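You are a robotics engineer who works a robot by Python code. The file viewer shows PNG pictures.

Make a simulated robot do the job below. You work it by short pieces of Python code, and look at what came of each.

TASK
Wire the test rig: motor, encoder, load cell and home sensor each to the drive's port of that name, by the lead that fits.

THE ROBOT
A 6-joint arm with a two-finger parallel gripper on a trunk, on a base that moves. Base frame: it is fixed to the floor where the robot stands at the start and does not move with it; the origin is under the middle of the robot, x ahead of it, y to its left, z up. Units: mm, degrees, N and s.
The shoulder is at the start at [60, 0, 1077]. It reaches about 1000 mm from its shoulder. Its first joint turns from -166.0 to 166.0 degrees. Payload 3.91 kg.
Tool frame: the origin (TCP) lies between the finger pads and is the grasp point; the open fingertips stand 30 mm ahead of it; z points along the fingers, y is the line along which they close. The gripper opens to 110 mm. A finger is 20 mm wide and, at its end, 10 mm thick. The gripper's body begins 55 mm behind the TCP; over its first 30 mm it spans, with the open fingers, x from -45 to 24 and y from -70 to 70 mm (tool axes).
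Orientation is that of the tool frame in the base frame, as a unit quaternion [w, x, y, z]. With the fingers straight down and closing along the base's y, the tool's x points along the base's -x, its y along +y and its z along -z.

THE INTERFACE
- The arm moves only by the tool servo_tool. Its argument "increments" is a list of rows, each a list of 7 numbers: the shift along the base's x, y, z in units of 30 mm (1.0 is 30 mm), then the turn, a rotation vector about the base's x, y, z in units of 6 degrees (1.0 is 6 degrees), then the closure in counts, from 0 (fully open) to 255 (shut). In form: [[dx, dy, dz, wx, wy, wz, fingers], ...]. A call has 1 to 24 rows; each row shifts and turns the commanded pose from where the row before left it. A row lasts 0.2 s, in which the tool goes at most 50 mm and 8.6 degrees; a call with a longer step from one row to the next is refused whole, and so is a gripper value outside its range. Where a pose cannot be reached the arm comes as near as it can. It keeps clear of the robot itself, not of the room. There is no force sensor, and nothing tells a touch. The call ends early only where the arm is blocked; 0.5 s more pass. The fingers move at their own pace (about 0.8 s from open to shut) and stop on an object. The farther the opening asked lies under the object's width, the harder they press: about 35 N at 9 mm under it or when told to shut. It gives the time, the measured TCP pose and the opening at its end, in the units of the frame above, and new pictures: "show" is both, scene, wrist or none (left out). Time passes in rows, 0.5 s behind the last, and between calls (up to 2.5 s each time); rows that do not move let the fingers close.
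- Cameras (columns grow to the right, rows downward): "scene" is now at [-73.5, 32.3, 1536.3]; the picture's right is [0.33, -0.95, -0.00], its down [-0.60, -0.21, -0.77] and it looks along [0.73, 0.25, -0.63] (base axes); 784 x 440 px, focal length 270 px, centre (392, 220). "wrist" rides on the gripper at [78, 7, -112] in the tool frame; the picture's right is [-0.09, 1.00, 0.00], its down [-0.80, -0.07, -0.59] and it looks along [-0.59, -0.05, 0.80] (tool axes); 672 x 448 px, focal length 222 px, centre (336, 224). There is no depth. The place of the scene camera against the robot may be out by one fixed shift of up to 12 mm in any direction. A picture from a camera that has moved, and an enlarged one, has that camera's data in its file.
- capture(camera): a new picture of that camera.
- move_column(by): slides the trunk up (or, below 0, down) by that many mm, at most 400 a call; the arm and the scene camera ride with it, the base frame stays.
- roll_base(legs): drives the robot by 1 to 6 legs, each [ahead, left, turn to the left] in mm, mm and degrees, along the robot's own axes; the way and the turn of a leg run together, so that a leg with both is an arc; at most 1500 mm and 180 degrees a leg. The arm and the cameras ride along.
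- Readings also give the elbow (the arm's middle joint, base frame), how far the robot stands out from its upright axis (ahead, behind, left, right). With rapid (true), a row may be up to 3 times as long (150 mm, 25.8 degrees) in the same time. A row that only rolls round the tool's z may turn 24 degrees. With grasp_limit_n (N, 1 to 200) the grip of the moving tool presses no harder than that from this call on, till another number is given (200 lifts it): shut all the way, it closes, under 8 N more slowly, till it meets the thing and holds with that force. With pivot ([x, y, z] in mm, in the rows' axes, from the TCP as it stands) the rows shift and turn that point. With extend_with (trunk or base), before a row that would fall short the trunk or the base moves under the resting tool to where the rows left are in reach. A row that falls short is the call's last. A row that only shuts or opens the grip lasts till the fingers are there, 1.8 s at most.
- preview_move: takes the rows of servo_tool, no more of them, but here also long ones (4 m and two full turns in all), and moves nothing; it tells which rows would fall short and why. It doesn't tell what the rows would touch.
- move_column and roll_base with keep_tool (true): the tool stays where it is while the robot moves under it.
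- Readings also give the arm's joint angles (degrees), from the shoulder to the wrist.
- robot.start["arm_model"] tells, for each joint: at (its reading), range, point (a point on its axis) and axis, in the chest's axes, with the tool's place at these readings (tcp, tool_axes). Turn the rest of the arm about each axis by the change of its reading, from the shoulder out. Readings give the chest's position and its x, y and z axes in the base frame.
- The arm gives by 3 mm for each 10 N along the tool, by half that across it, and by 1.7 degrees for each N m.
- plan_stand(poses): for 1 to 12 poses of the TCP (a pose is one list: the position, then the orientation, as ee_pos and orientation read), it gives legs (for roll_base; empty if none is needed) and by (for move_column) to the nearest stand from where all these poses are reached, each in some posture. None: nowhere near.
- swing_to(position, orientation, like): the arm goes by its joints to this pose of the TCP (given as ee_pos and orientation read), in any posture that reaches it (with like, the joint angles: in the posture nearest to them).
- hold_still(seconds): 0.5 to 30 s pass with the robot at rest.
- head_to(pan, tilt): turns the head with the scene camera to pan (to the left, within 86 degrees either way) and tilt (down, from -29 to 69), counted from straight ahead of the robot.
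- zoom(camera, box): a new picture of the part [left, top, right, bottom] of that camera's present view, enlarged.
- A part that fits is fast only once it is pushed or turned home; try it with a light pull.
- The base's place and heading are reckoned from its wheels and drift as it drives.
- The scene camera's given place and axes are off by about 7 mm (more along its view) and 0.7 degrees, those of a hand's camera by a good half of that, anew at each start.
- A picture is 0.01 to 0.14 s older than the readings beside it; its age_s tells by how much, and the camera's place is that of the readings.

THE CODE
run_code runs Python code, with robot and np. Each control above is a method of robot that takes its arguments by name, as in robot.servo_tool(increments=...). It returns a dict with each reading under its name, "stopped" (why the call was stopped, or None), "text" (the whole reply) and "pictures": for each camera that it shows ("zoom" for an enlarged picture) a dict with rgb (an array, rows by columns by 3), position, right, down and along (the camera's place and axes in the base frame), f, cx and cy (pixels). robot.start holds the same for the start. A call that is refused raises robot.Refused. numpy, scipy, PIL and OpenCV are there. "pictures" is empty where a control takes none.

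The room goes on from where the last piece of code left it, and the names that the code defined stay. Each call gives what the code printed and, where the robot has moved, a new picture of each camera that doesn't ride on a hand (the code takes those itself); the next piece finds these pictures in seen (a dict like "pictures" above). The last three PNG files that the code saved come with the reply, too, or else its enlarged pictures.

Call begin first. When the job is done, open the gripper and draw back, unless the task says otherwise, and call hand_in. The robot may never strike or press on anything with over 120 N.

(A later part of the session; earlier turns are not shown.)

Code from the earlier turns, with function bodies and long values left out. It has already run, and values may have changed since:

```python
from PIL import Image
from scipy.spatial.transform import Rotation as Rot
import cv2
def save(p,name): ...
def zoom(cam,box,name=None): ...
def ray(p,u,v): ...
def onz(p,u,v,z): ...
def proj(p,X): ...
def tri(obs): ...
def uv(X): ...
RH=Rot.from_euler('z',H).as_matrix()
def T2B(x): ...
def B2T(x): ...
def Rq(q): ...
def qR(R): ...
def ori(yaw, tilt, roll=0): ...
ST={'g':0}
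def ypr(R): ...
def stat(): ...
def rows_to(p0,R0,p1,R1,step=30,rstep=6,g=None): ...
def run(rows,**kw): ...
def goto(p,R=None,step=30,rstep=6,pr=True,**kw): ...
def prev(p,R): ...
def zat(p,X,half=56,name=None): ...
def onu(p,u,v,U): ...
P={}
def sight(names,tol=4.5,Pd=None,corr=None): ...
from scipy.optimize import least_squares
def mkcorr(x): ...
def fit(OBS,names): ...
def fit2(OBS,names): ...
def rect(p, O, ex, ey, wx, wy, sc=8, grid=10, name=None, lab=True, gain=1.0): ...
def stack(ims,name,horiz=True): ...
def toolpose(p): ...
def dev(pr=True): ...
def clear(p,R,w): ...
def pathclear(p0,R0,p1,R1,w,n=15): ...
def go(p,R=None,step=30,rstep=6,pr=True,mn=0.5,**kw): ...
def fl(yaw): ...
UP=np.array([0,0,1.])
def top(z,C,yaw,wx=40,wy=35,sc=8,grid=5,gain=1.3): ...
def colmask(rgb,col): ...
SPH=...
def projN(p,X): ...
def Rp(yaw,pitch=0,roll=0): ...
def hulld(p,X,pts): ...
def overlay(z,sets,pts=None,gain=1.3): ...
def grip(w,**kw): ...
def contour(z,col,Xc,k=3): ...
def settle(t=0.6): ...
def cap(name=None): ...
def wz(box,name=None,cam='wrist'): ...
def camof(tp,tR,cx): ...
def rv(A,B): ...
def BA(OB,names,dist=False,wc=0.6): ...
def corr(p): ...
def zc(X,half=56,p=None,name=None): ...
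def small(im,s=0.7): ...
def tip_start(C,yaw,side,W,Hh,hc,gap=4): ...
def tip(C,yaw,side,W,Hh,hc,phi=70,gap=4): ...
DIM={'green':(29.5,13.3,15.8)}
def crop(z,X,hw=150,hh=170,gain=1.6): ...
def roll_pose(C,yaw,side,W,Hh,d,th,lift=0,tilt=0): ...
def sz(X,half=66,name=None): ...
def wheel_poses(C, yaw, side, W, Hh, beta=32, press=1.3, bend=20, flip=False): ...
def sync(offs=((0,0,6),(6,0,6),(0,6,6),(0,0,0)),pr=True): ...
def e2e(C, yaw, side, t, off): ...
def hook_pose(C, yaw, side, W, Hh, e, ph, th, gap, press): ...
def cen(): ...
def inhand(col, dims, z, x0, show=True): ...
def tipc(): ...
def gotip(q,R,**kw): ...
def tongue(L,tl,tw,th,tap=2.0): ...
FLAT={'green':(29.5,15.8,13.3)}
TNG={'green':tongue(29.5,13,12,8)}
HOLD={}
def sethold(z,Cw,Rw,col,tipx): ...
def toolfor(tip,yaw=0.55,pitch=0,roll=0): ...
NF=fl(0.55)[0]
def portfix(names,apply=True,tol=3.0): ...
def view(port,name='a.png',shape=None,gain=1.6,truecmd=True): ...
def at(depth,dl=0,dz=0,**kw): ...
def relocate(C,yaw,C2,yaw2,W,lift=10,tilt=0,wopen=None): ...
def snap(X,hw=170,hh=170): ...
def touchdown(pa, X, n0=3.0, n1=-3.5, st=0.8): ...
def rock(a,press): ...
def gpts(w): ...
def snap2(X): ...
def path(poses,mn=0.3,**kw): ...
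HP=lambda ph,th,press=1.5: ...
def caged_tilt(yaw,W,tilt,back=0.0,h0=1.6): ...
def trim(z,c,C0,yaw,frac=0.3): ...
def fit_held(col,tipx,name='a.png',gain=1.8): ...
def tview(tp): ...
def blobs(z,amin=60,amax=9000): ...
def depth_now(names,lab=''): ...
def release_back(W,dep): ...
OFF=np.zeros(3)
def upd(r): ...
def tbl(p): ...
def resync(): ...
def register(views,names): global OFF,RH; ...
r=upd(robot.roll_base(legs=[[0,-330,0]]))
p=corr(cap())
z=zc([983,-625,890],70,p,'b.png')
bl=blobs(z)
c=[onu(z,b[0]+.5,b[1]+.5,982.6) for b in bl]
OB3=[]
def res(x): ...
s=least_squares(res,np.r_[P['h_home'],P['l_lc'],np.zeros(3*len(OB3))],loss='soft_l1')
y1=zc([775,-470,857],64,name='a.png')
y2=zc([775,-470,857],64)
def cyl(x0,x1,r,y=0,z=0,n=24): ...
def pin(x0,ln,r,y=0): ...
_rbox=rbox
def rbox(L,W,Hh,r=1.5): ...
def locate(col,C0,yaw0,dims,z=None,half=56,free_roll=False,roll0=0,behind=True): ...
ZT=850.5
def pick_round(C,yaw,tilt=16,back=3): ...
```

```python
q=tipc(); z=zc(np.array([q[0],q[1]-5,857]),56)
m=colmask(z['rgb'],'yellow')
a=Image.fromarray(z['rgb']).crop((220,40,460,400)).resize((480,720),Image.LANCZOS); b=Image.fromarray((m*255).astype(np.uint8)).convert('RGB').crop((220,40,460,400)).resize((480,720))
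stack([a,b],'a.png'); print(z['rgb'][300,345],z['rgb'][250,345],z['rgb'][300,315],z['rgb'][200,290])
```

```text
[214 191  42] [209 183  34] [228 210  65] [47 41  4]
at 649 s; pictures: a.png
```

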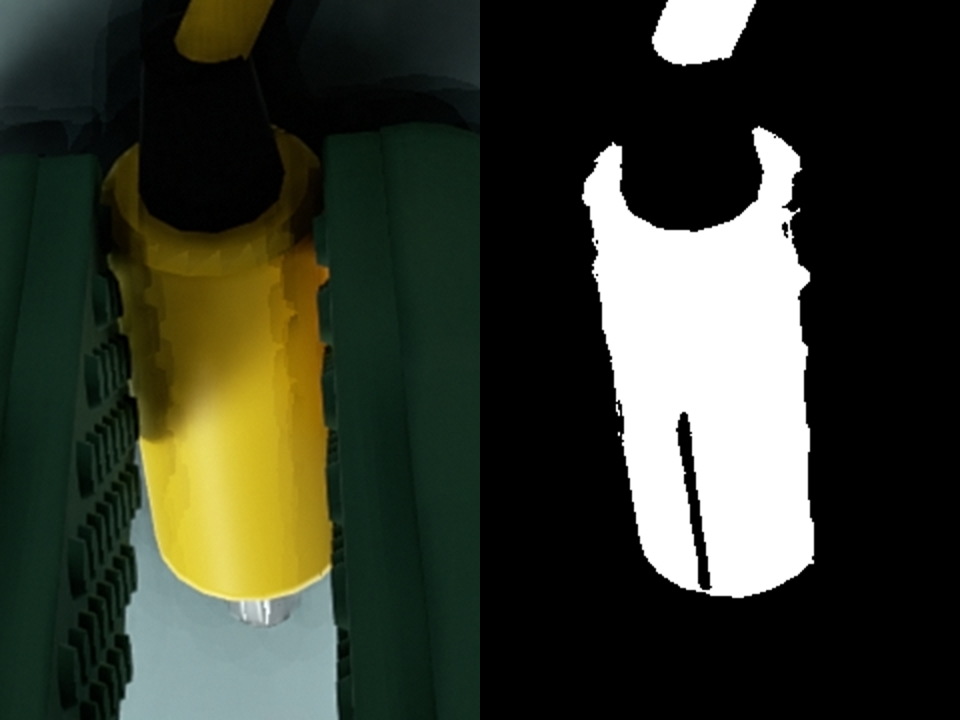

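```python
_cm=colmask
def colmask(rgb,col):
    m=_cm(rgb,col)
    if col=='yellow':
        im=cv2.GaussianBlur(rgb.astype(np.float32),(0,0),0.7); m=m|((im[...,0]>170)&(im[...,0]-im[...,2]>70))
    return m
def fit_held(col,tipx,name='a.png',gain=1.2,z=None):
    L,W,Hh=FLAT[col]; q=tipc(); C0=np.array([q[0],q[1],ZT+Hh/2]); f0=fl(ypr(ST['cR'])[0])[0]
    z=zc(C0+f0*5,56) if z is None else z; yaw=ypr(z['tR'])[0]; f,l=fl(yaw)
    c=trim(z,contour(z,col,C0),C0,yaw,0.45); B=rbox(L,W,Hh)@Rp(yaw).T
    def res(x):
        r=hulld(z,B+C0+f*x[0]+l*x[1],c)+0.5; return np.where(r<-2,-2+(r+2)*0.02,r)
    s=min([least_squares(res,[a,0],loss='soft_l1') for a in (-4,0,3,6)],key=lambda s:s.cost+0*s.x[0])
    Cw=C0+f*s.x[0]+l*s.x[1]; Rw=Rp(yaw); sethold(z,Cw,Rw,col,tipx); HOLD['c']=z['tR'].T@(Cw-z['tp']); print('held',HOLD['c'],'med',np.median(abs(s.fun)),ypr(z['tR']),'tipz',(z['tp']+z['tR'][:,2]*30)[2]-ZT)
    T=TNG[col] if isinstance(TNG[col],list) else [TNG[col]]
    im=overlay(z,[B+Cw]+[t@Rw.T+Cw for t in T],c,gain)
    if name: im.save(name)
    return im
im=fit_held('yellow',24,None,1.0); im.crop((220,40,460,400)).resize((600,900),Image.LANCZOS).save('a.png')
```

```text
held [-4.54  0.25 29.16] med 0.34263086037506696 [-88.23  16.19  -0.16] tipz 4.429733452222536
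at 649 s; pictures: a.png
```

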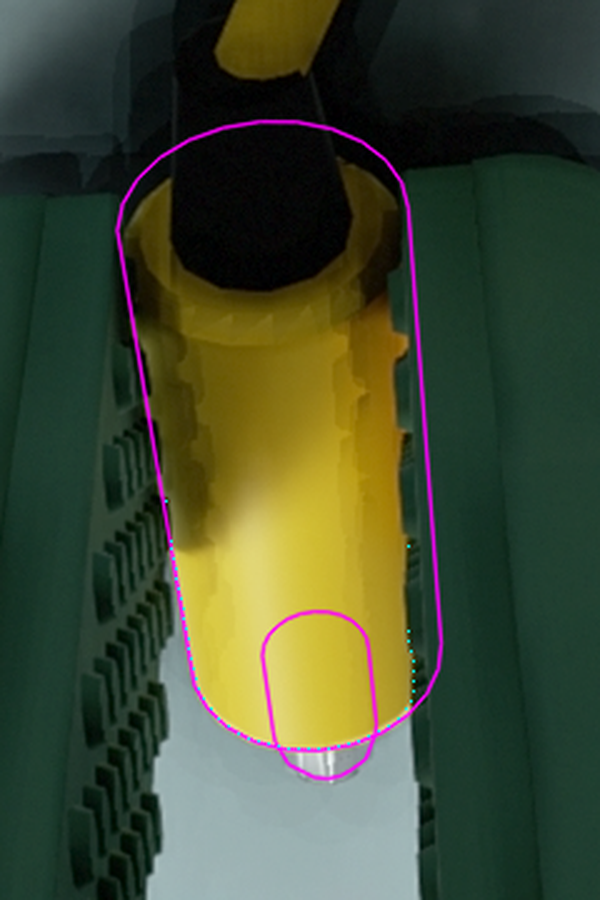

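```python
PORT=P['h_home'].copy(); HN=['l_lc']
go(ST['cp']+UP*36,step=8,pr=False)
go(*toolfor([800,-570,893],-55),step=14,rstep=4,pr=False)
go(*toolfor(PORT-NF*55),step=14,rstep=5,pr=False); at(-16,step=8); settle()
print(pathclear(*toolfor(PORT+NF*9),*toolfor(PORT+NF*9),12,1))
portfix(['h_home']+HN); at(-15); settle(); portfix(['h_home']+HN)
z,im2=view(PORT,'a.png',gain=1.2); cap('b.png');
```

```text
{'home:f': 8.7, 'fork:f': 26.7, 'fork:b': 27.8}
portfix ['h_home', 'l_lc'] d [-0.52  0.75  0.53] true-cmd [-0.57  0.27  0.31] [ 0.25  0.15 -0.09] res [-0.03 -0.3   0.07  0.29]
portfix ['h_home', 'l_lc'] d [0.77 0.43 0.46] true-cmd [0.51 0.65 0.2 ] [-0.22  0.21  0.47] res [ 0.02 -0.7   0.01  0.83]
at 659 s; pictures: scene, a.png, b.png
```

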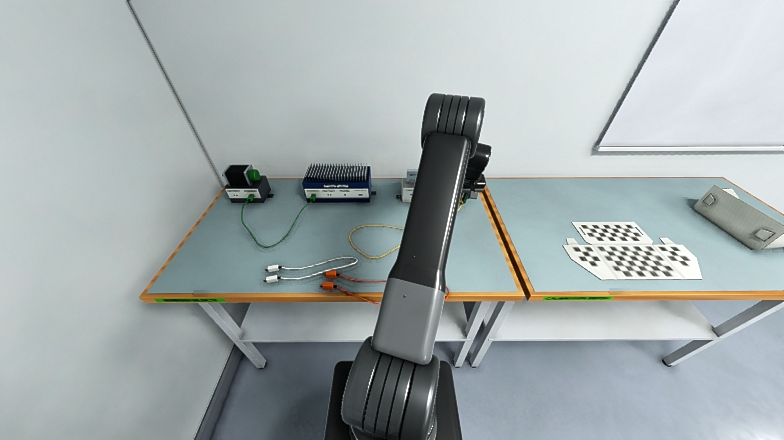

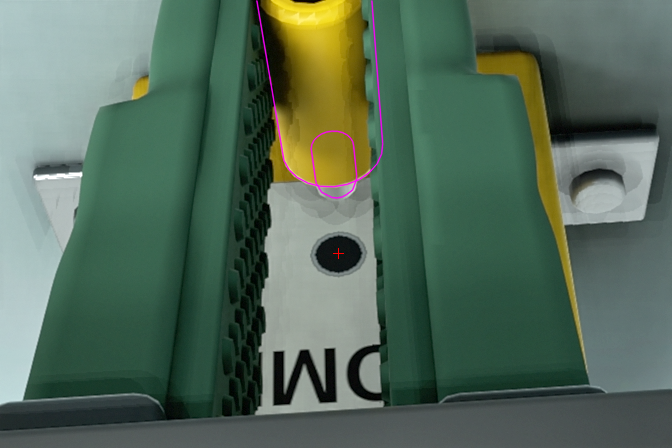

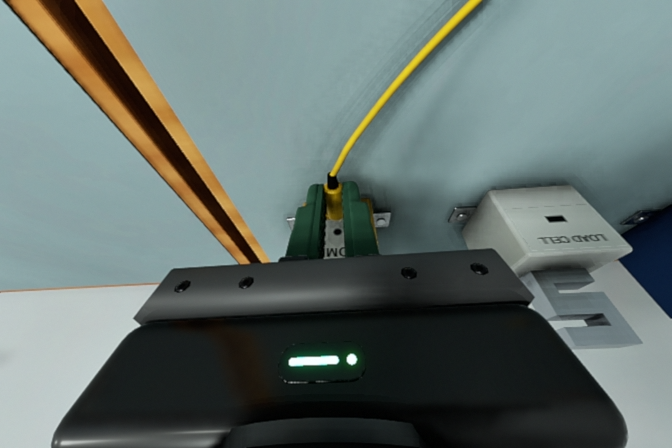

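```python
def portfix2(names,gain=0.7):
    cp,cR=ST['cp'].copy(),ST['cR'].copy(); tp=portfix(names,apply=False)
    if tp is None: return
    # correct the plug tip's place, not the rotation
    z=corr(cap()); tipt=tp+z['tR']@(HOLD['c']+HOLD['R'][:,0]*HOLD['tipx']); tipc_=cp+cR@(HOLD['c']+HOLD['R'][:,0]*HOLD['tipx'])
    ST['cp']=cp+gain*(tipt-tipc_); print('  tip err',tipt-tipc_)
at(-9); settle(); portfix2(['h_home']+HN); at(-3); settle(); portfix2(HN); ims=[]
for dep in (-1,2,5):
    at(dep,step=1); settle(0.5); tp,d_=depth_now(HN,dep); ims.append(tview(tp))
stack(ims,'a.png');
```

```text
portfix ['h_home', 'l_lc'] d [ 0.05  0.05 -0.29] true-cmd [ 0.4  -0.47 -0.64] [-0.12 -0.27  0.02] res [-0.01 -0.75  0.01  0.62]
  tip err [ 0.53 -0.52 -0.47]
portfix ['l_lc'] d [-0.27  0.14 -0.12] true-cmd [-0.81  0.12 -0.62] [-0.09 -0.37 -0.03] res [ 0.01 -0.02]
  tip err [-0.64  0.06 -0.39]
-1 tip depth -1.39 lat -0.53 up 0.23 pitch 0.27 n 1 w 11.4
2 tip depth 0.85 lat 0.13 up 0.24 pitch 0.02 n 1 w 11.4
5 tip depth 2.88 lat 0.47 up -0.00 pitch -0.23 n 1 w 11.4
at 667 s; pictures: scene, a.png
```

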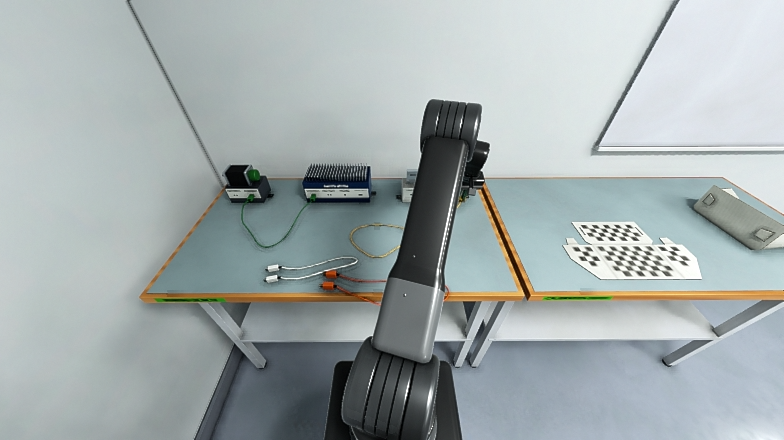

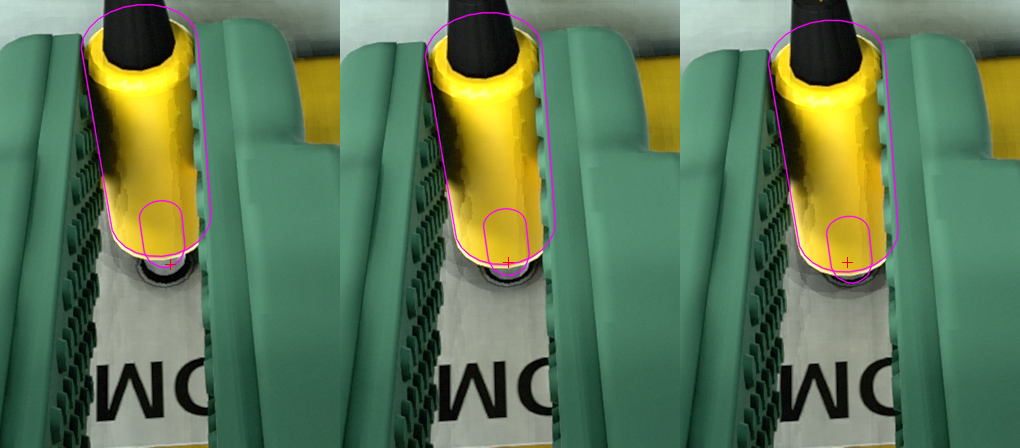

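```python
ims=[]
for dep in (8,11,13,14.5,10,8):
    at(dep,step=1,mn=-4); settle(0.5); tp,d_=depth_now(HN,dep)
    if dep in (8,11,14.5): ims.append(tview(tp))
stack(ims,'a.png');
```

```text
8 tip depth 5.92 lat 0.10 up 0.02 pitch -0.18 n 1 w 11.4
11 tip depth 8.26 lat 0.35 up 0.10 pitch -0.30 n 1 w 11.4
13 tip depth 8.24 lat -0.03 up -0.32 pitch -0.54 n 1 w 11.4
14.5 tip depth 8.82 lat 0.54 up -0.53 pitch -0.82 n 1 w 11.4
10 tip depth 8.91 lat 0.37 up -0.05 pitch -0.15 n 1 w 11.4
8 tip depth 8.76 lat -0.05 up 0.02 pitch 0.24 n 1 w 11.4
at 675 s; pictures: scene, a.png
```

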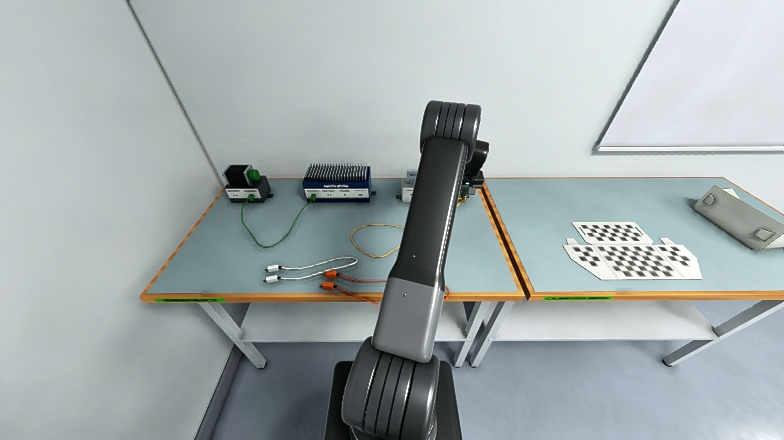

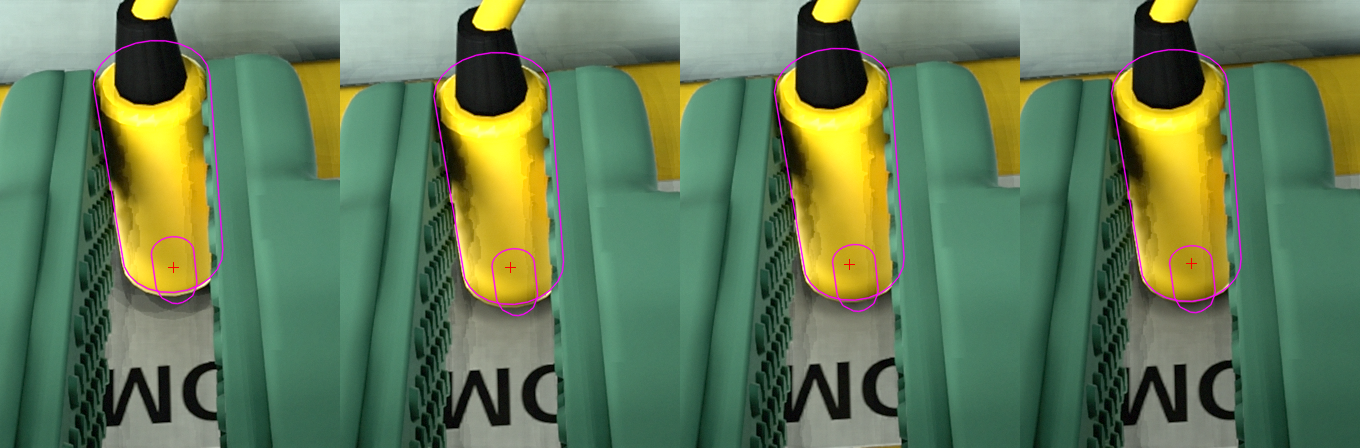

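```python
release_back(13,9.5)
go([930,-570,1000],ori(-50,8),pr=False); settle()
zc(PORT-NF*10,56,name='a.png')
go([780,-430,1080],ori(0,-8),pr=False); grip(110); settle(); p=corr(cap('b.png'))
```

```text
at 687 s; pictures: scene, a.png, b.png
```

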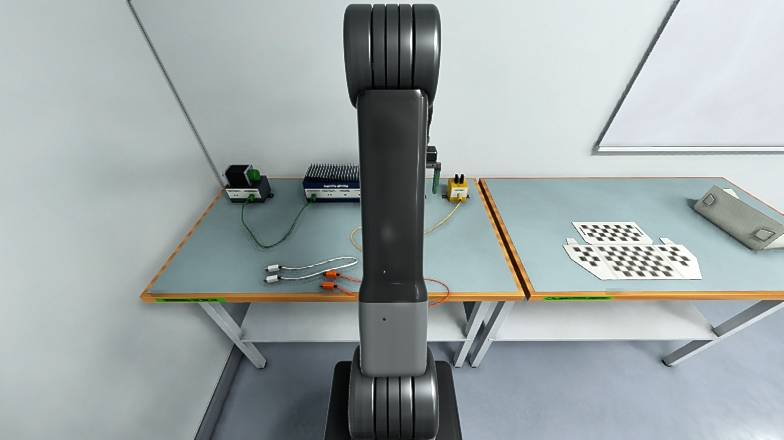

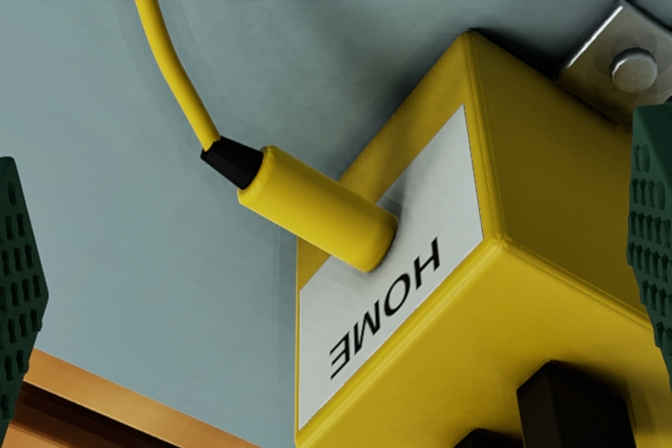

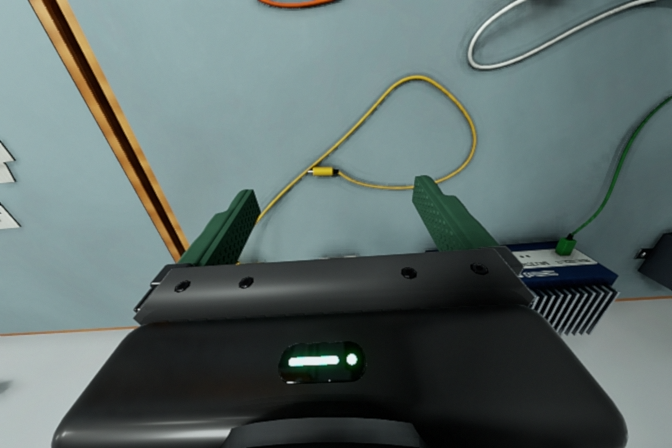

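```python
Y1=onz(p,323,172,857); print(Y1, onz(p,335,173,857),onz(p,311,171,857))
grip(40); gotip([Y1[0],Y1[1]+10,ZT+60],ori(-92,10),pr=False); settle()
z=zc(Y1,70,name='b.png'); top(z,[Y1[0],Y1[1],ZT+4],-92,45,45,8).save('a.png')
```

```text
[ 811.52 -455.38  857.  ] [ 814.73 -436.89  857.  ] [ 808.33 -473.83  857.  ]
at 693 s; pictures: scene, b.png, a.png
```

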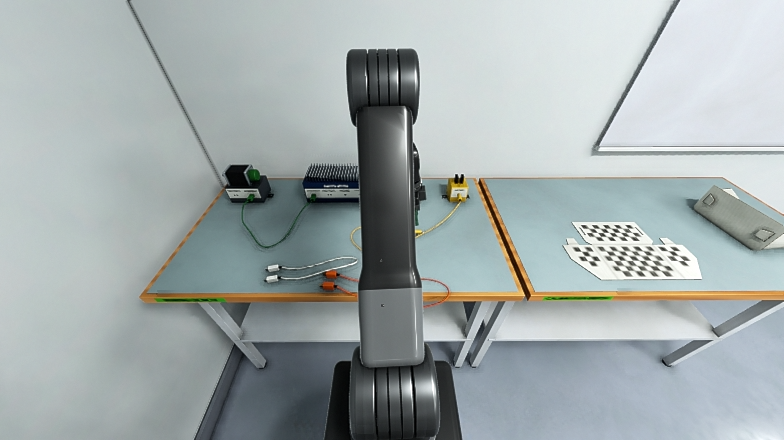

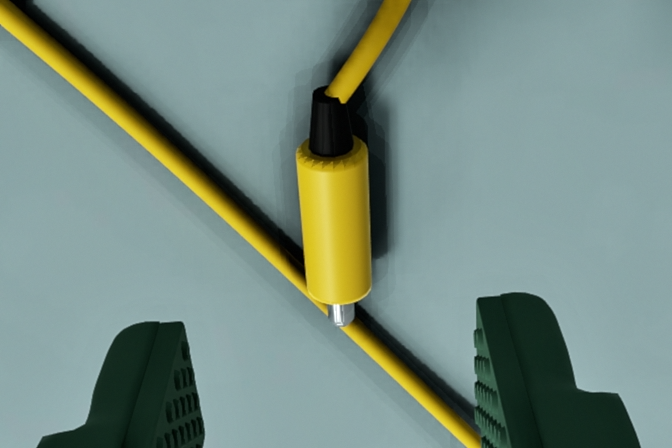

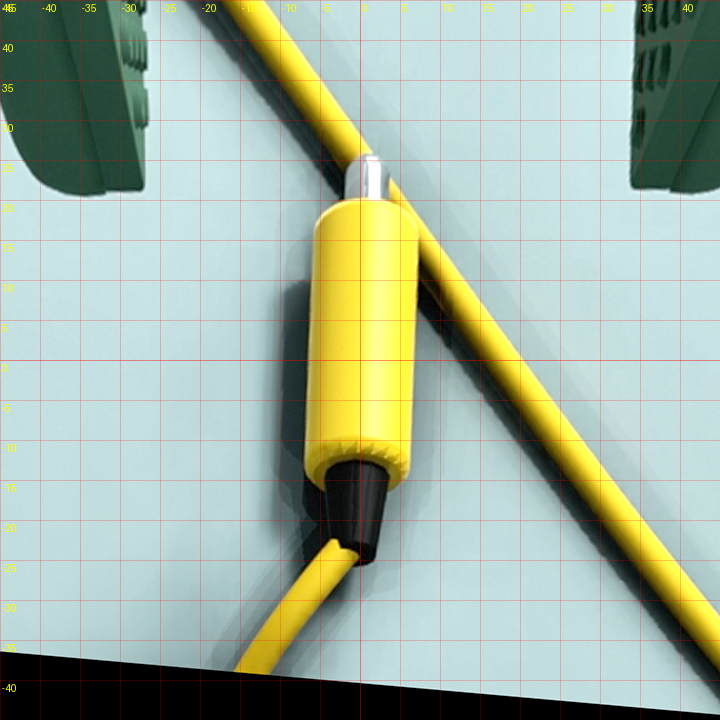

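```python
def pick_round(C,yaw,tilt=16,back=3,wo=30):
    grip(34); f,l=fl(yaw); h=ZT+1.5+10*np.sin(np.radians(tilt))
    gotip([C[0],C[1],h+40],ori(yaw,tilt),pr=False); gotip(np.array([C[0],C[1],h+20])-f*back,ori(yaw,tilt),pr=False,step=10); sync(); settle()
    C,yaw,im=locate('yellow',C,yaw,FLAT['yellow']); f,l=fl(yaw); grip(wo)
    gotip(np.array([C[0],C[1],h+12])-f*back,ori(yaw,tilt),pr=False,step=5); gotip(np.array([C[0],C[1],h])-f*back,ori(yaw,tilt),pr=False,step=3)
    grip(0,grasp_limit_n=6); settle(0.5); grip(0,grasp_limit_n=35); settle(0.5); print('w',ST['w'],ST['p']-ST['cp'])
    im2=fit_held('yellow',24,None); stack([im,im2],'a.png')
pick_round(np.array([811.3,-455.5,857]),-93,tilt=19,back=5,wo=20)
```

```text
sync [ 0.55 -1.53  1.64] [0.39 0.45 0.33] [-0.42  0.05 -0.08]
yellow at [ 811.28 -455.12] 857.0 yaw -94.1 roll 0.0 med 0.43
w 11.5 [-0.9   1.09  0.38]
held [-8.53 -0.98 31.47] med 2.050838200832094 [-94.11  19.07  -0.08] tipz 5.0986427591845995
at 704 s; pictures: scene, a.png
```

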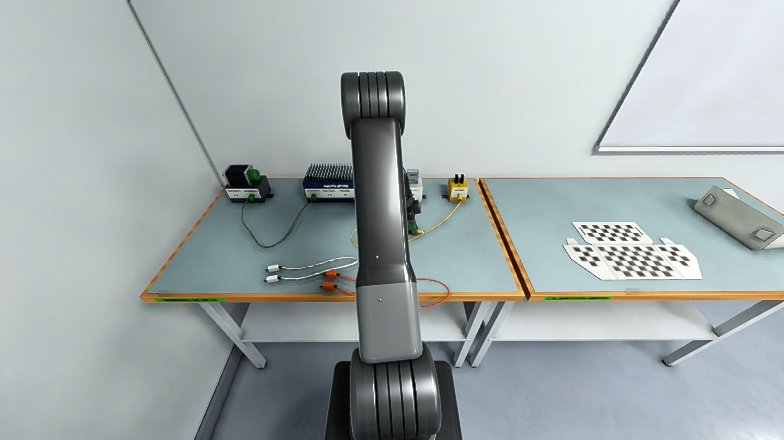

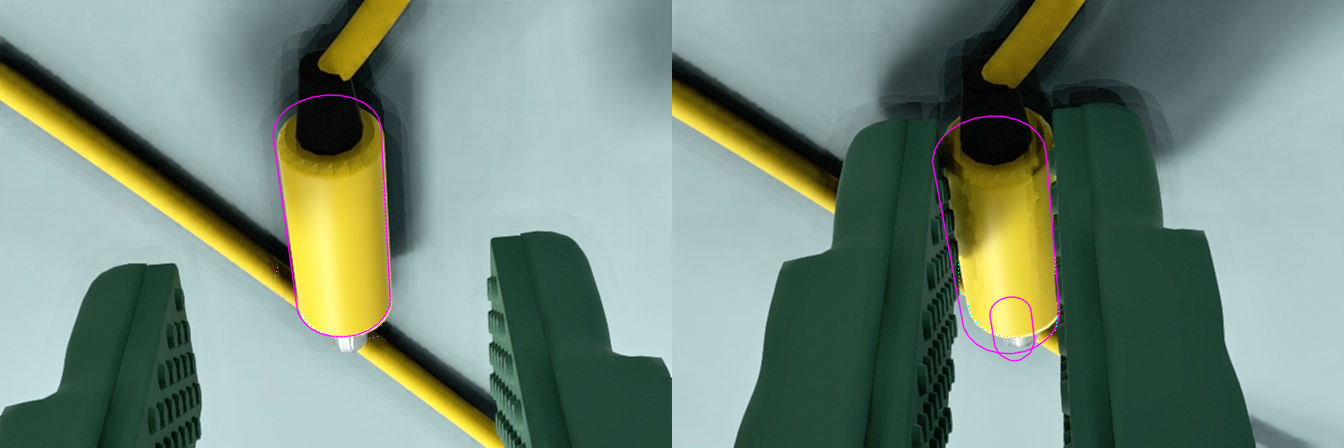

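```python
q=tipc(); p=corr(cap()); u,v=proj(p,np.array([q[0],q[1]-5,857])); box=[u-56,v-37.33,u+56,v+37.33]
zo=corr(wz(box)); cp0,cR0=ST['cp'].copy(),ST['cR'].copy()
go(ST['cp']+UP*36,step=8,pr=False); go(ST['cp']+[45,60,0],ori(-70,19),step=12,rstep=4,pr=False); settle()
zo['rgb']=wz(box)['rgb']; cp1,cR1=ST['cp'].copy(),ST['cR'].copy()
ST['cp'],ST['cR']=cp0,cR0
im=fit_held('yellow',24,None,1.0,z=zo); ST['cp'],ST['cR']=cp1,cR1
im.crop((220,40,460,400)).resize((600,900),Image.LANCZOS).save('a.png')
```

```text
held [-5.24  0.01 30.33] med 0.47077085898141036 [-94.11  19.07  -0.08] tipz 5.0986427591845995
at 708 s; pictures: scene, a.png
```

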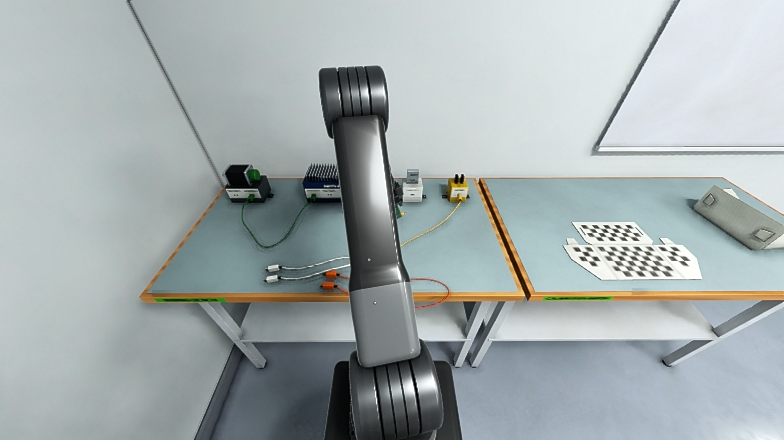

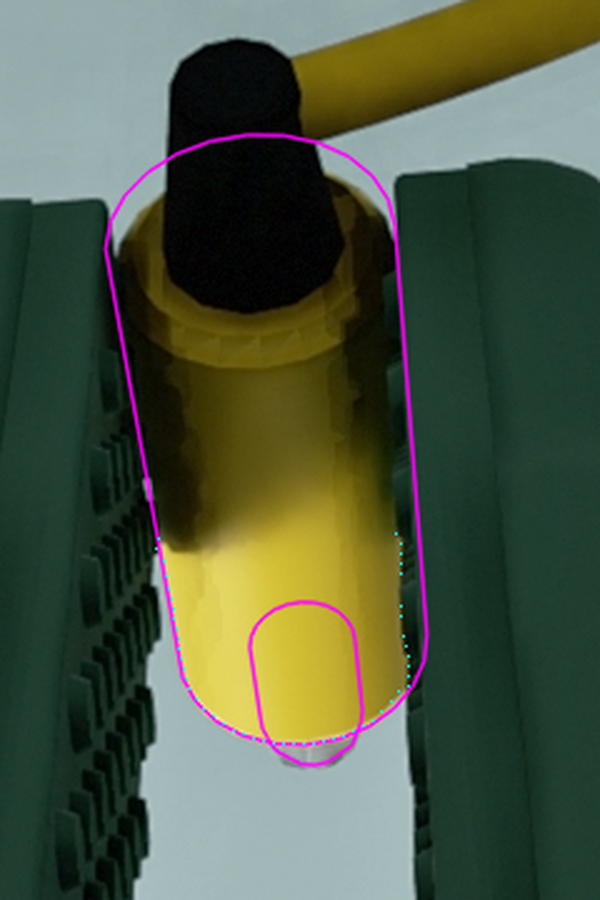

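```python
PORT=P['d_home'].copy(); DH=['d_mA','d_mB','d_lc','l_lc']
go(*toolfor([915,-290,895],-25),step=14,rstep=5,pr=False)
go(*toolfor(PORT-NF*40),step=14,rstep=5,pr=False); at(-16,step=8); settle()
print(pathclear(*toolfor(PORT+NF*9),*toolfor(PORT+NF*9),12,1))
portfix(['d_home']+DH); at(-10); settle(); portfix2(['d_home']+DH)
z,im2=view(PORT,None,gain=1.2); cap('b.png')
at(-3); settle(); portfix2(DH); ims=[im2.crop((170,0,510,448))]
for dep in (-1,2,5):
    at(dep,step=1); settle(0.5); tp,d_=depth_now(DH,dep); ims.append(tview(tp))
stack(ims,'a.png');
```

```text
{'drive:f': 8.0, 'fins:f': 18.0, 'fins:b': 18.4}
portfix ['d_home', 'd_mA', 'd_mB', 'd_lc', 'l_lc'] d [-0.39  0.57 -0.29] true-cmd [-0.65  0.91 -0.6 ] [ 0.11  0.07 -0.35] res [ 0.06  0.07 -0.04  0.2  -0.05  0.19  0.19 -0.11 -0.12 -0.56]
portfix ['d_home', 'd_mA', 'd_mB', 'd_lc', 'l_lc'] d [-0.7  -0.15  0.11] true-cmd [-0.7  -0.11  0.05] [0.16 0.06 0.2 ] res [ 0.7   0.07 -0.72 -0.33 -0.26 -0.26  1.27  0.01 -0.38  0.72]
  tip err [-0.73  0.1   0.01]
portfix ['d_mA', 'd_mB', 'd_lc', 'l_lc'] d [-0.58  0.1  -0.09] true-cmd [-0.16 -0.22 -0.02] [0.18 0.22 0.15] res [-0.4  -0.76 -0.01 -0.63  1.21  0.43 -0.2   2.41]
  tip err [-0.26 -0.03 -0.17]
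-1 tip depth -0.83 lat 0.30 up -0.05 pitch -0.17 n 4 w 11.5
2 tip depth 1.31 lat 0.35 up -0.16 pitch -0.30 n 4 w 11.5
5 tip depth 2.83 lat 0.29 up -0.07 pitch -0.60 n 4 w 11.5
at 722 s; pictures: scene, b.png, a.png
```

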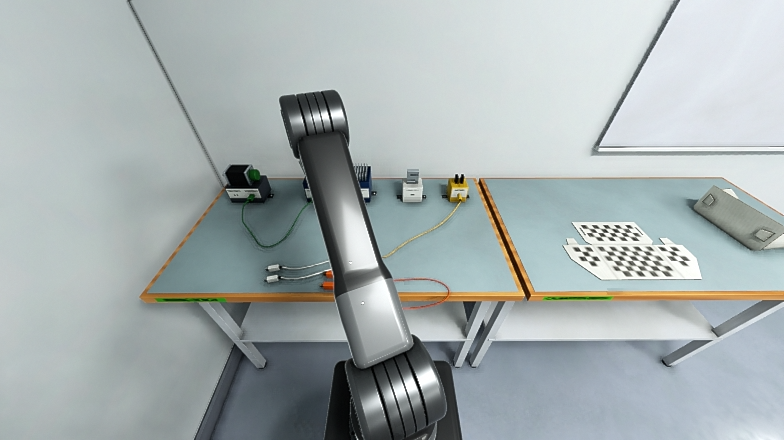

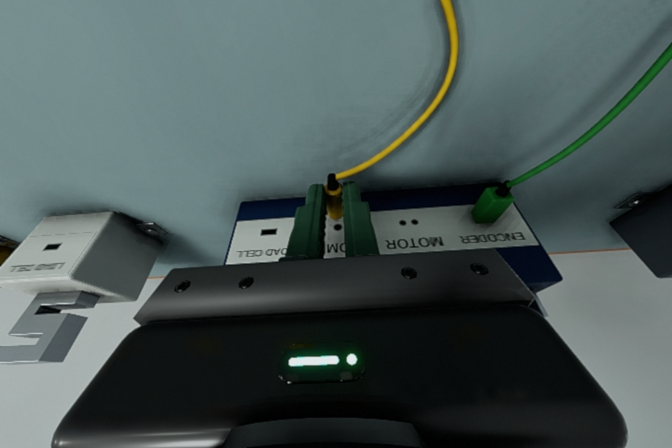

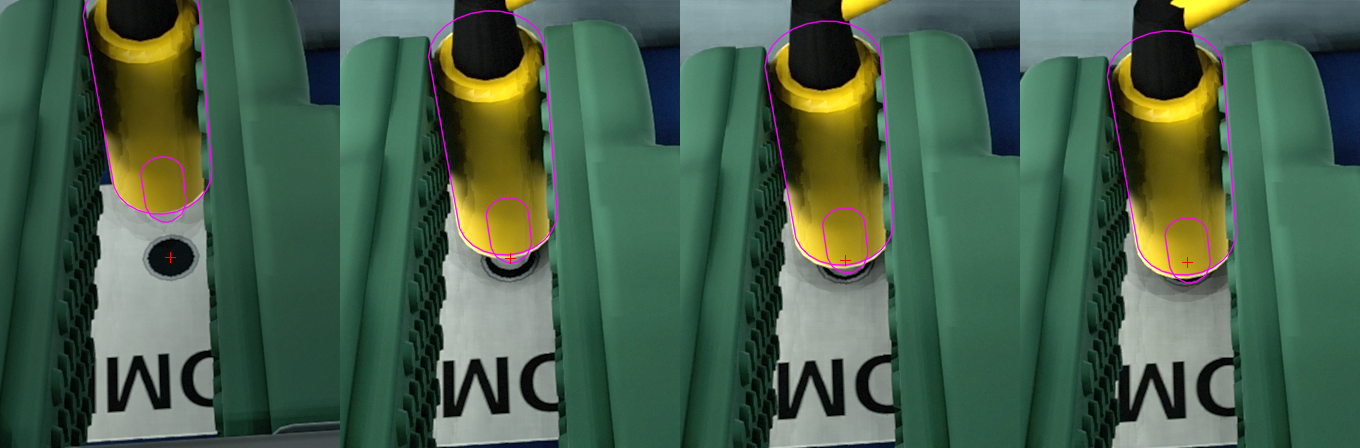

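```python
ims=[]
for dep in (8,11,13,14.5,10,7.8):
    at(dep,step=1,mn=-4); settle(0.5); tp,d_=depth_now(DH,dep)
    if dep in (8,11,14.5): ims.append(tview(tp))
stack(ims,'a.png')
release_back(13,9.3)
go([915,-235,1005],ori(40,8),pr=False); settle()
zc(PORT-NF*10,56,name='b.png')
go([700,-200,1100],ori(0,-8),pr=False); grip(110); settle(); p=corr(cap('c.png'))
```

```text
8 tip depth 3.95 lat 0.23 up 0.03 pitch -0.84 n 4 w 11.5
11 tip depth 8.07 lat 0.19 up -0.07 pitch -0.68 n 4 w 11.5
13 tip depth 8.21 lat 0.23 up -0.15 pitch -0.95 n 4 w 11.5
14.5 tip depth 8.33 lat 0.23 up -0.24 pitch -1.22 n 3 w 11.5
10 tip depth 8.06 lat 0.11 up 0.01 pitch -0.76 n 4 w 11.5
7.8 tip depth 8.32 lat 0.21 up -0.17 pitch -0.29 n 4 w 11.5
at 742 s; pictures: scene, a.png, b.png, c.png
```

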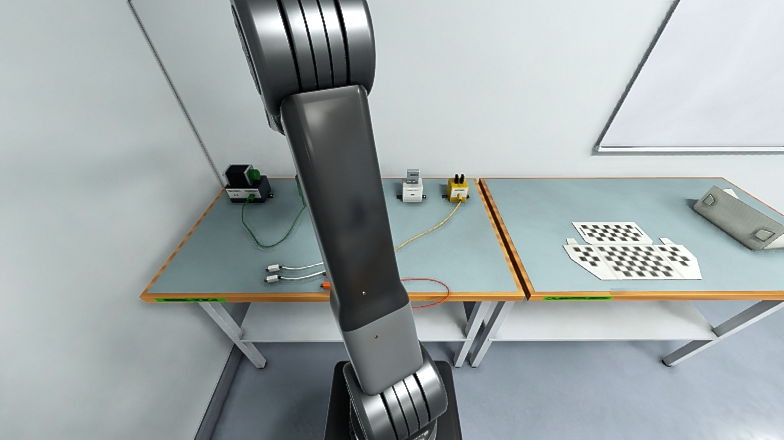

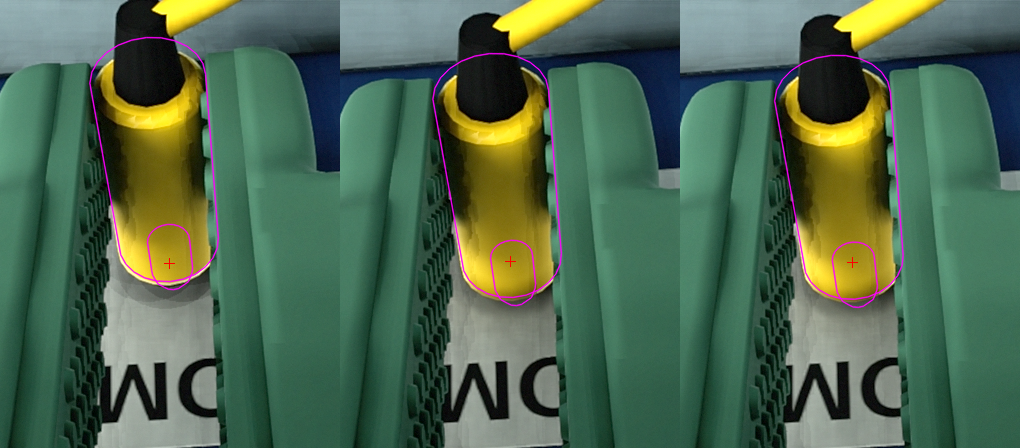

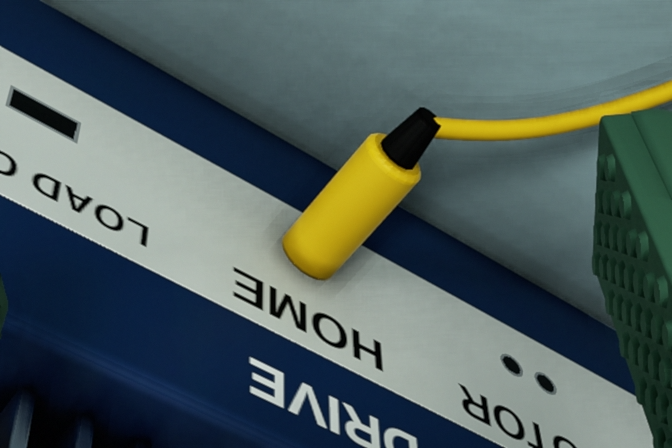

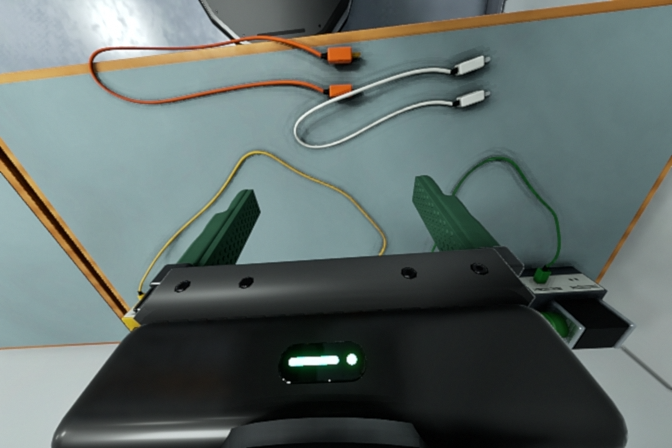

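```python
W1=onz(p,470,98,860); W2=onz(p,470,66,860); print(W1,W2)
Wm=(W1+W2)/2
grip(80); gotip([640,-60,980],ori(50,5),pr=False); gotip([Wm[0],Wm[1],ZT+60],ori(101,0),pr=False); sync(); settle(); stat(); w1=zc(Wm,64,name='b.png')
gotip([Wm[0]-5,Wm[1],ZT+60],ori(11,15),pr=False); settle(); w2=zc(Wm,64,name='c.png')
stack([top(z,[Wm[0],Wm[1],ZT+20],101,40,35,9,gain=1.0) for z in (w1,w2)],'a.png');
```

```text
[647.11  -8.08 860.  ] [609.47 -15.49 860.  ]
sync [ 0.93 -0.83  0.53] [0.33 0.6  0.58] [ 0.09 -0.15  0.15]
t 751.2 p [628.35 -11.02 941.7 ] ytr [101.25   0.15  -0.07] w 80.2 j [-51.7, 44.3, 0.0, 86.3, 0.0, 49.1, -49.1] stop None
at 755 s; pictures: scene, b.png, c.png, a.png
```

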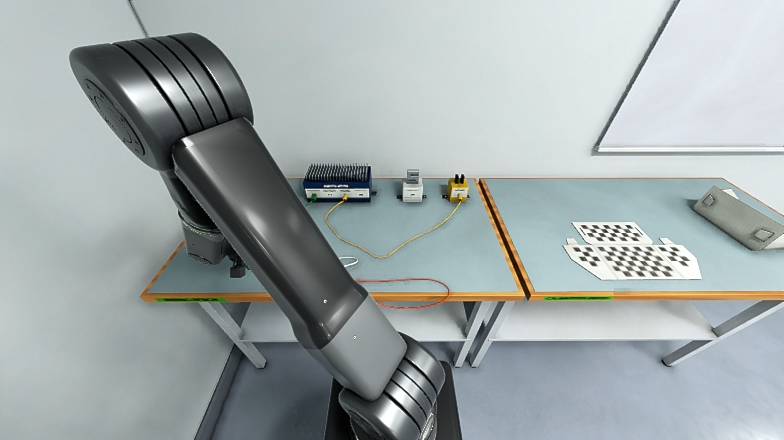

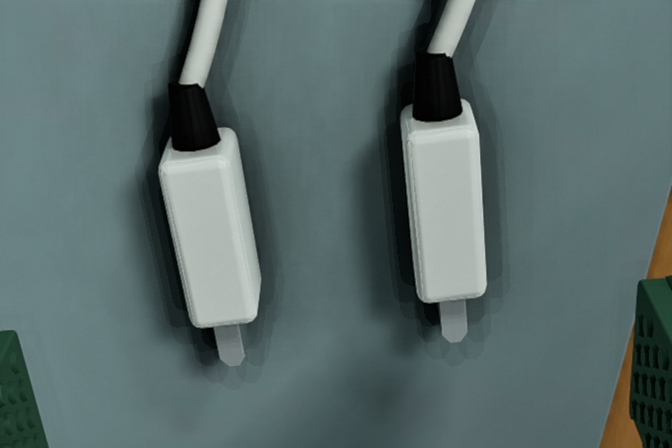

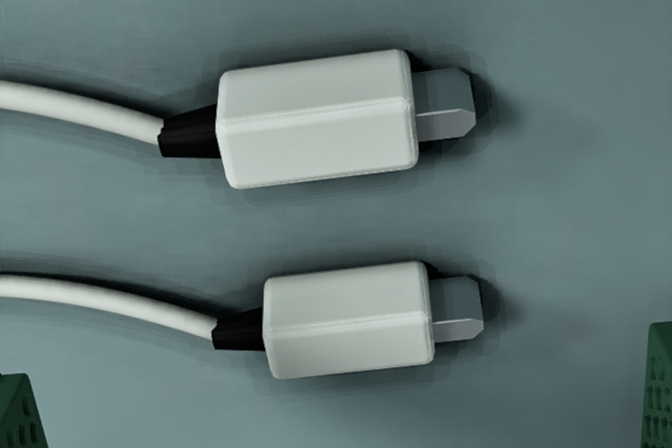

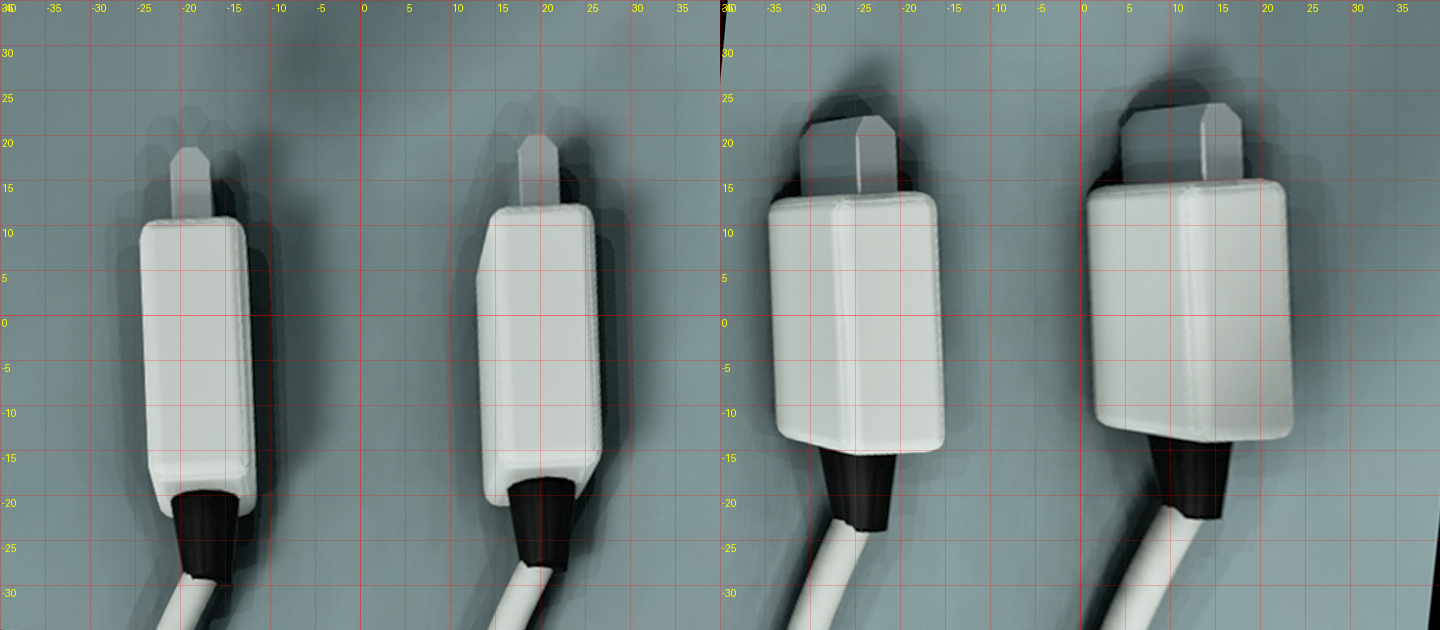

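```python
print(w2['rgb'][100,300],w2['rgb'][150,300],w2['rgb'][300,300],w2['rgb'][360,300],w2['rgb'][125,440],w2['rgb'][90,440],w2['rgb'][230,550],w1['rgb'][130,200],w1['rgb'][260,250])
_cm2=colmask
def colmask(rgb,col):
    if col!='white': return _cm2(rgb,col)
    im=cv2.GaussianBlur(rgb.astype(np.float32),(0,0),0.9); r,g,b=im[...,0],im[...,1],im[...,2]
    return (r/(g+1)>0.9)&(r/(b+1)>0.915)&(r>45)&(r/(g+1)<1.1)
G0=[np.array([647,-8,858.5]),np.array([609.5,-15,858.5])]; gs=(w1,w2)
cs=[[contour(g,'white',c) for g in gs] for c in G0]
for i in range(2): cs[i][0]=trim(w1,cs[i][0],G0[i],101,0.2)
def res(x):
    B=rbox(*x[:3]); out=[]
    for i in range(2):
        X=B@Rp(x[6+4*i]).T+x[3+4*i:6+4*i]
        for g,c in zip(gs,cs[i]): out.append(hulld(g,X,c)+0.5)
    return np.concatenate(out)
s=least_squares(res,np.concatenate([[30,12,16],G0[0],[102],G0[1],[102]]),loss='cauchy',f_scale=1.5); x=s.x; print(x,np.median(abs(s.fun)))
stack([overlay(g,[rbox(*x[:3])@Rp(x[6+4*i]).T+x[3+4*i:6+4*i] for i in range(2)],np.concatenate([cs[0][j],cs[1][j]]),1.0) for j,g in enumerate(gs)],'a.png');
```

```text
[164 174 168] [183 192 186] [161 172 165] [135 144 139] [ 90 100 100] [64 81 82] [102 127 128] [10 10 10] [171 182 178]
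[ 29.26  11.96  15.83 649.15  -7.69 859.11 103.   610.3  -16.77 859.32 103.25] 0.3561754559421999
at 755 s; pictures: a.png
```

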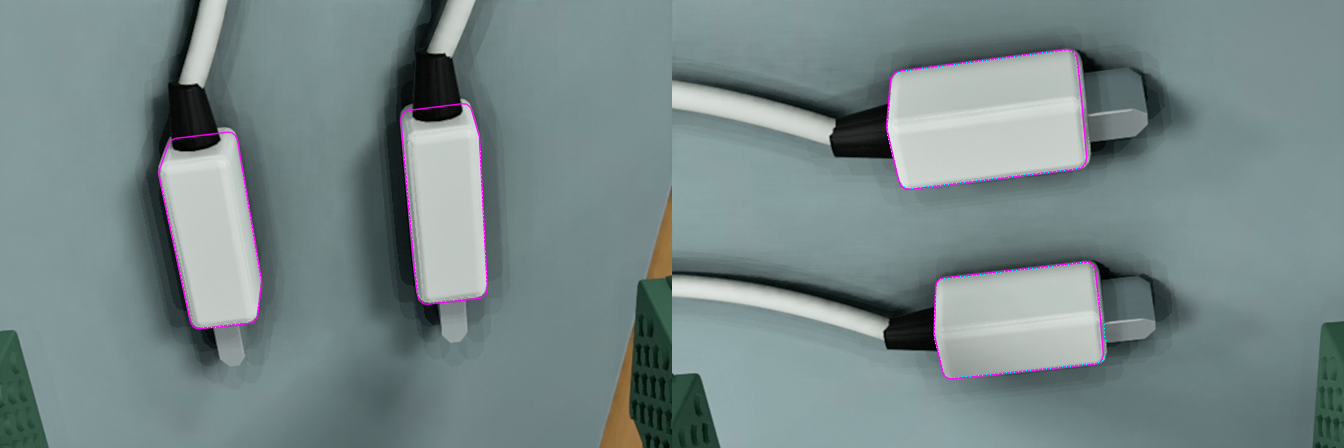

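```python
DIM['white']=(29.4,12,15.8); FLAT['white']=(29.4,15.8,12); TNG['white']=tongue(29.4,9,12,4.5,1.7)
W1,W2=x[3:6].copy(),x[7:10].copy()
gotip([W1[0],W1[1],ZT+60],ori(103,0),pr=False)
relocate(W1,103,[700,-25],97,12,wopen=26); sync(); settle()
W1,yw,im=locate('white',[700,-25,858.5],97,DIM['white']); im.save('a.png'); cap('b.png');
```

```text
held 11.3
sync [ 0.2  -0.27  0.51] [0.8  0.29 0.35] [-0.25  0.39 -0.1 ]
white at [699.84 -24.86] 858.4 yaw 96.2 roll 0.0 med 0.36
at 775 s; pictures: scene, a.png, b.png
```

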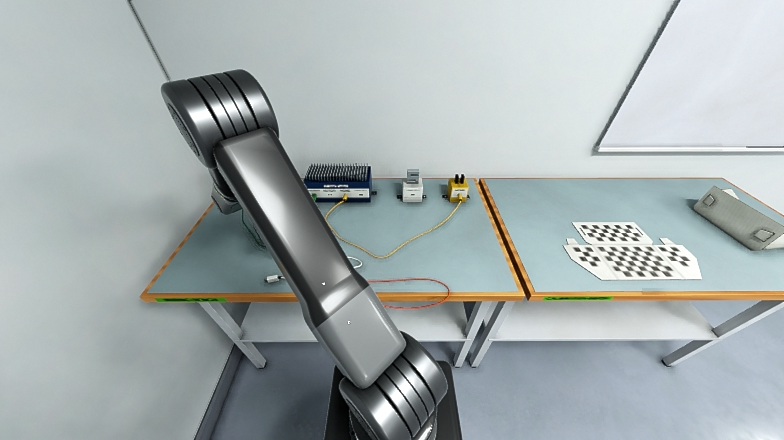

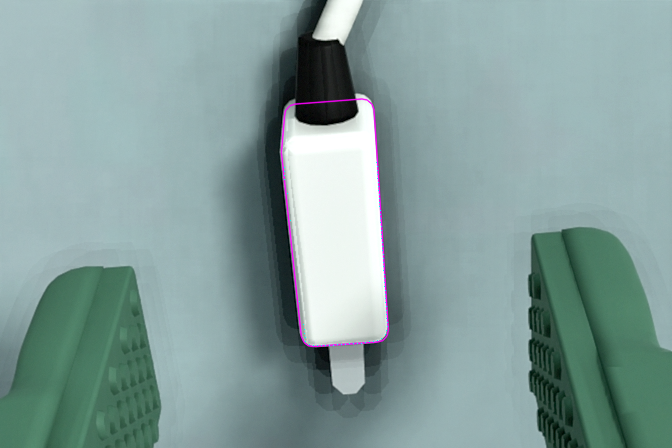

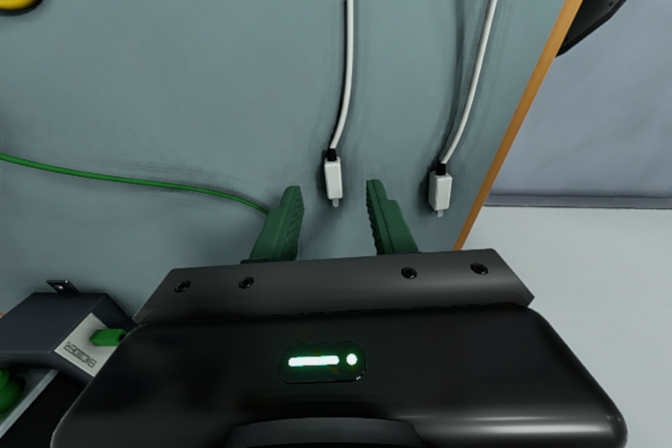

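```python
def snap(X,hw=170,hh=170,gain=None): ims.append(crop(zc(X,56),X,hw,hh,GAIN[0] if gain is None else gain))
GAIN=[1.0]
HK={}
def hook_begin(C,yaw,W,Hh,e,g,th0=26,th1=28,press=2.0,side=-1):
    global ims
    grip(g); gap=ST['w']; f,l=fl(yaw); print('gap',gap)
    HK.update(C=C,yaw=yaw,W=W,H=Hh,e=e,gap=gap,side=side,f=f,l=l)
    pa,Ra=HPx(0,th0,press); X=C+l*side*6-f*6
    go(pa+UP*20,Ra,pr=False); go(pa+UP*5,step=4,pr=False); go(pa,step=1,pr=False,mn=-1.5)
    ims=[]; snap(X); print(ST['p']-ST['cp'],dev(False)[0])
    path([HPx(a,t,press) for a,t in zip(np.linspace(0,16,5)[1:],np.linspace(th0,th1,5)[1:])],mn=-1.5); snap(X); print(ST['p']-ST['cp'],dev(False)[0],ST['w'])
def HPx(ph,th,press): return hook_pose(HK['C'],HK['yaw'],HK['side'],HK['W'],HK['H'],HK['e'],ph,th,HK['gap'],press)
def hook_more(steps):
    X=HK['C']+HK['l']*HK['side']*8-HK['f']*6
    for a0,a1,th,pr_ in steps:
        path([HPx(a,th,pr_) for a in np.linspace(a0,a1,4)[1:]],mn=-1.5); snap(X); print(a1,ST['p']-ST['cp'],dev(False)[0],ST['w'])
hook_begin(W1,yw,12,15.8,4.8,18.9); stack(ims,'a.png');
```

```text
gap 19.0
[-2.02  0.39  3.1 ] [-1.33 -1.43  1.96]
[-0.79 -0.96  2.26] [-1.53 -0.2   1.39] 19.0
at 783 s; pictures: scene, a.png
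```

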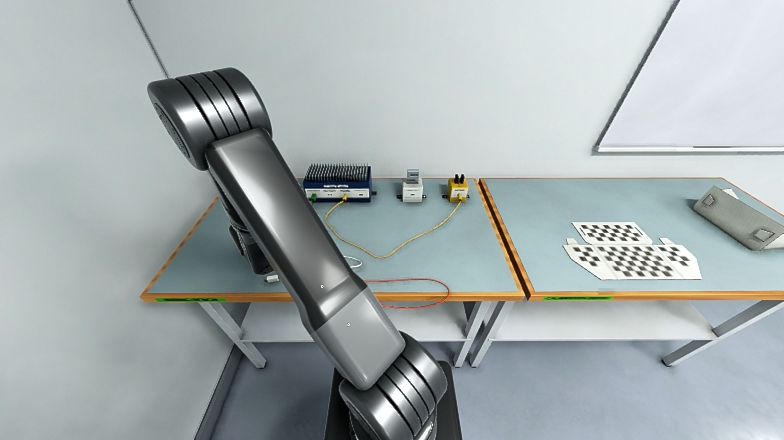

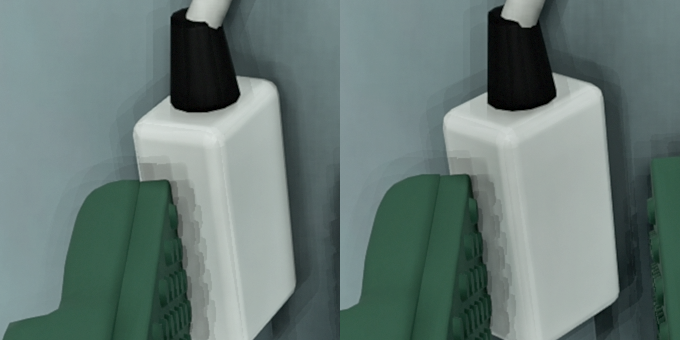

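```python
ims=[]; hook_more([(16,25,28,1.3),(25,33,28,1.2),(33,40,28,1.2)]); stack(ims,'a.png');
```

```text
25 [-1.05  0.77  0.52] [-0.37 -0.21 -1.21] 19.0
33 [-1.16 -0.49  0.21] [ 0.97 -1.15 -0.1 ] 19.0
40 [-0.56 -1.24  0.78] [ 0.41 -1.39  0.88] 19.0
at 786 s; pictures: scene, a.png
```

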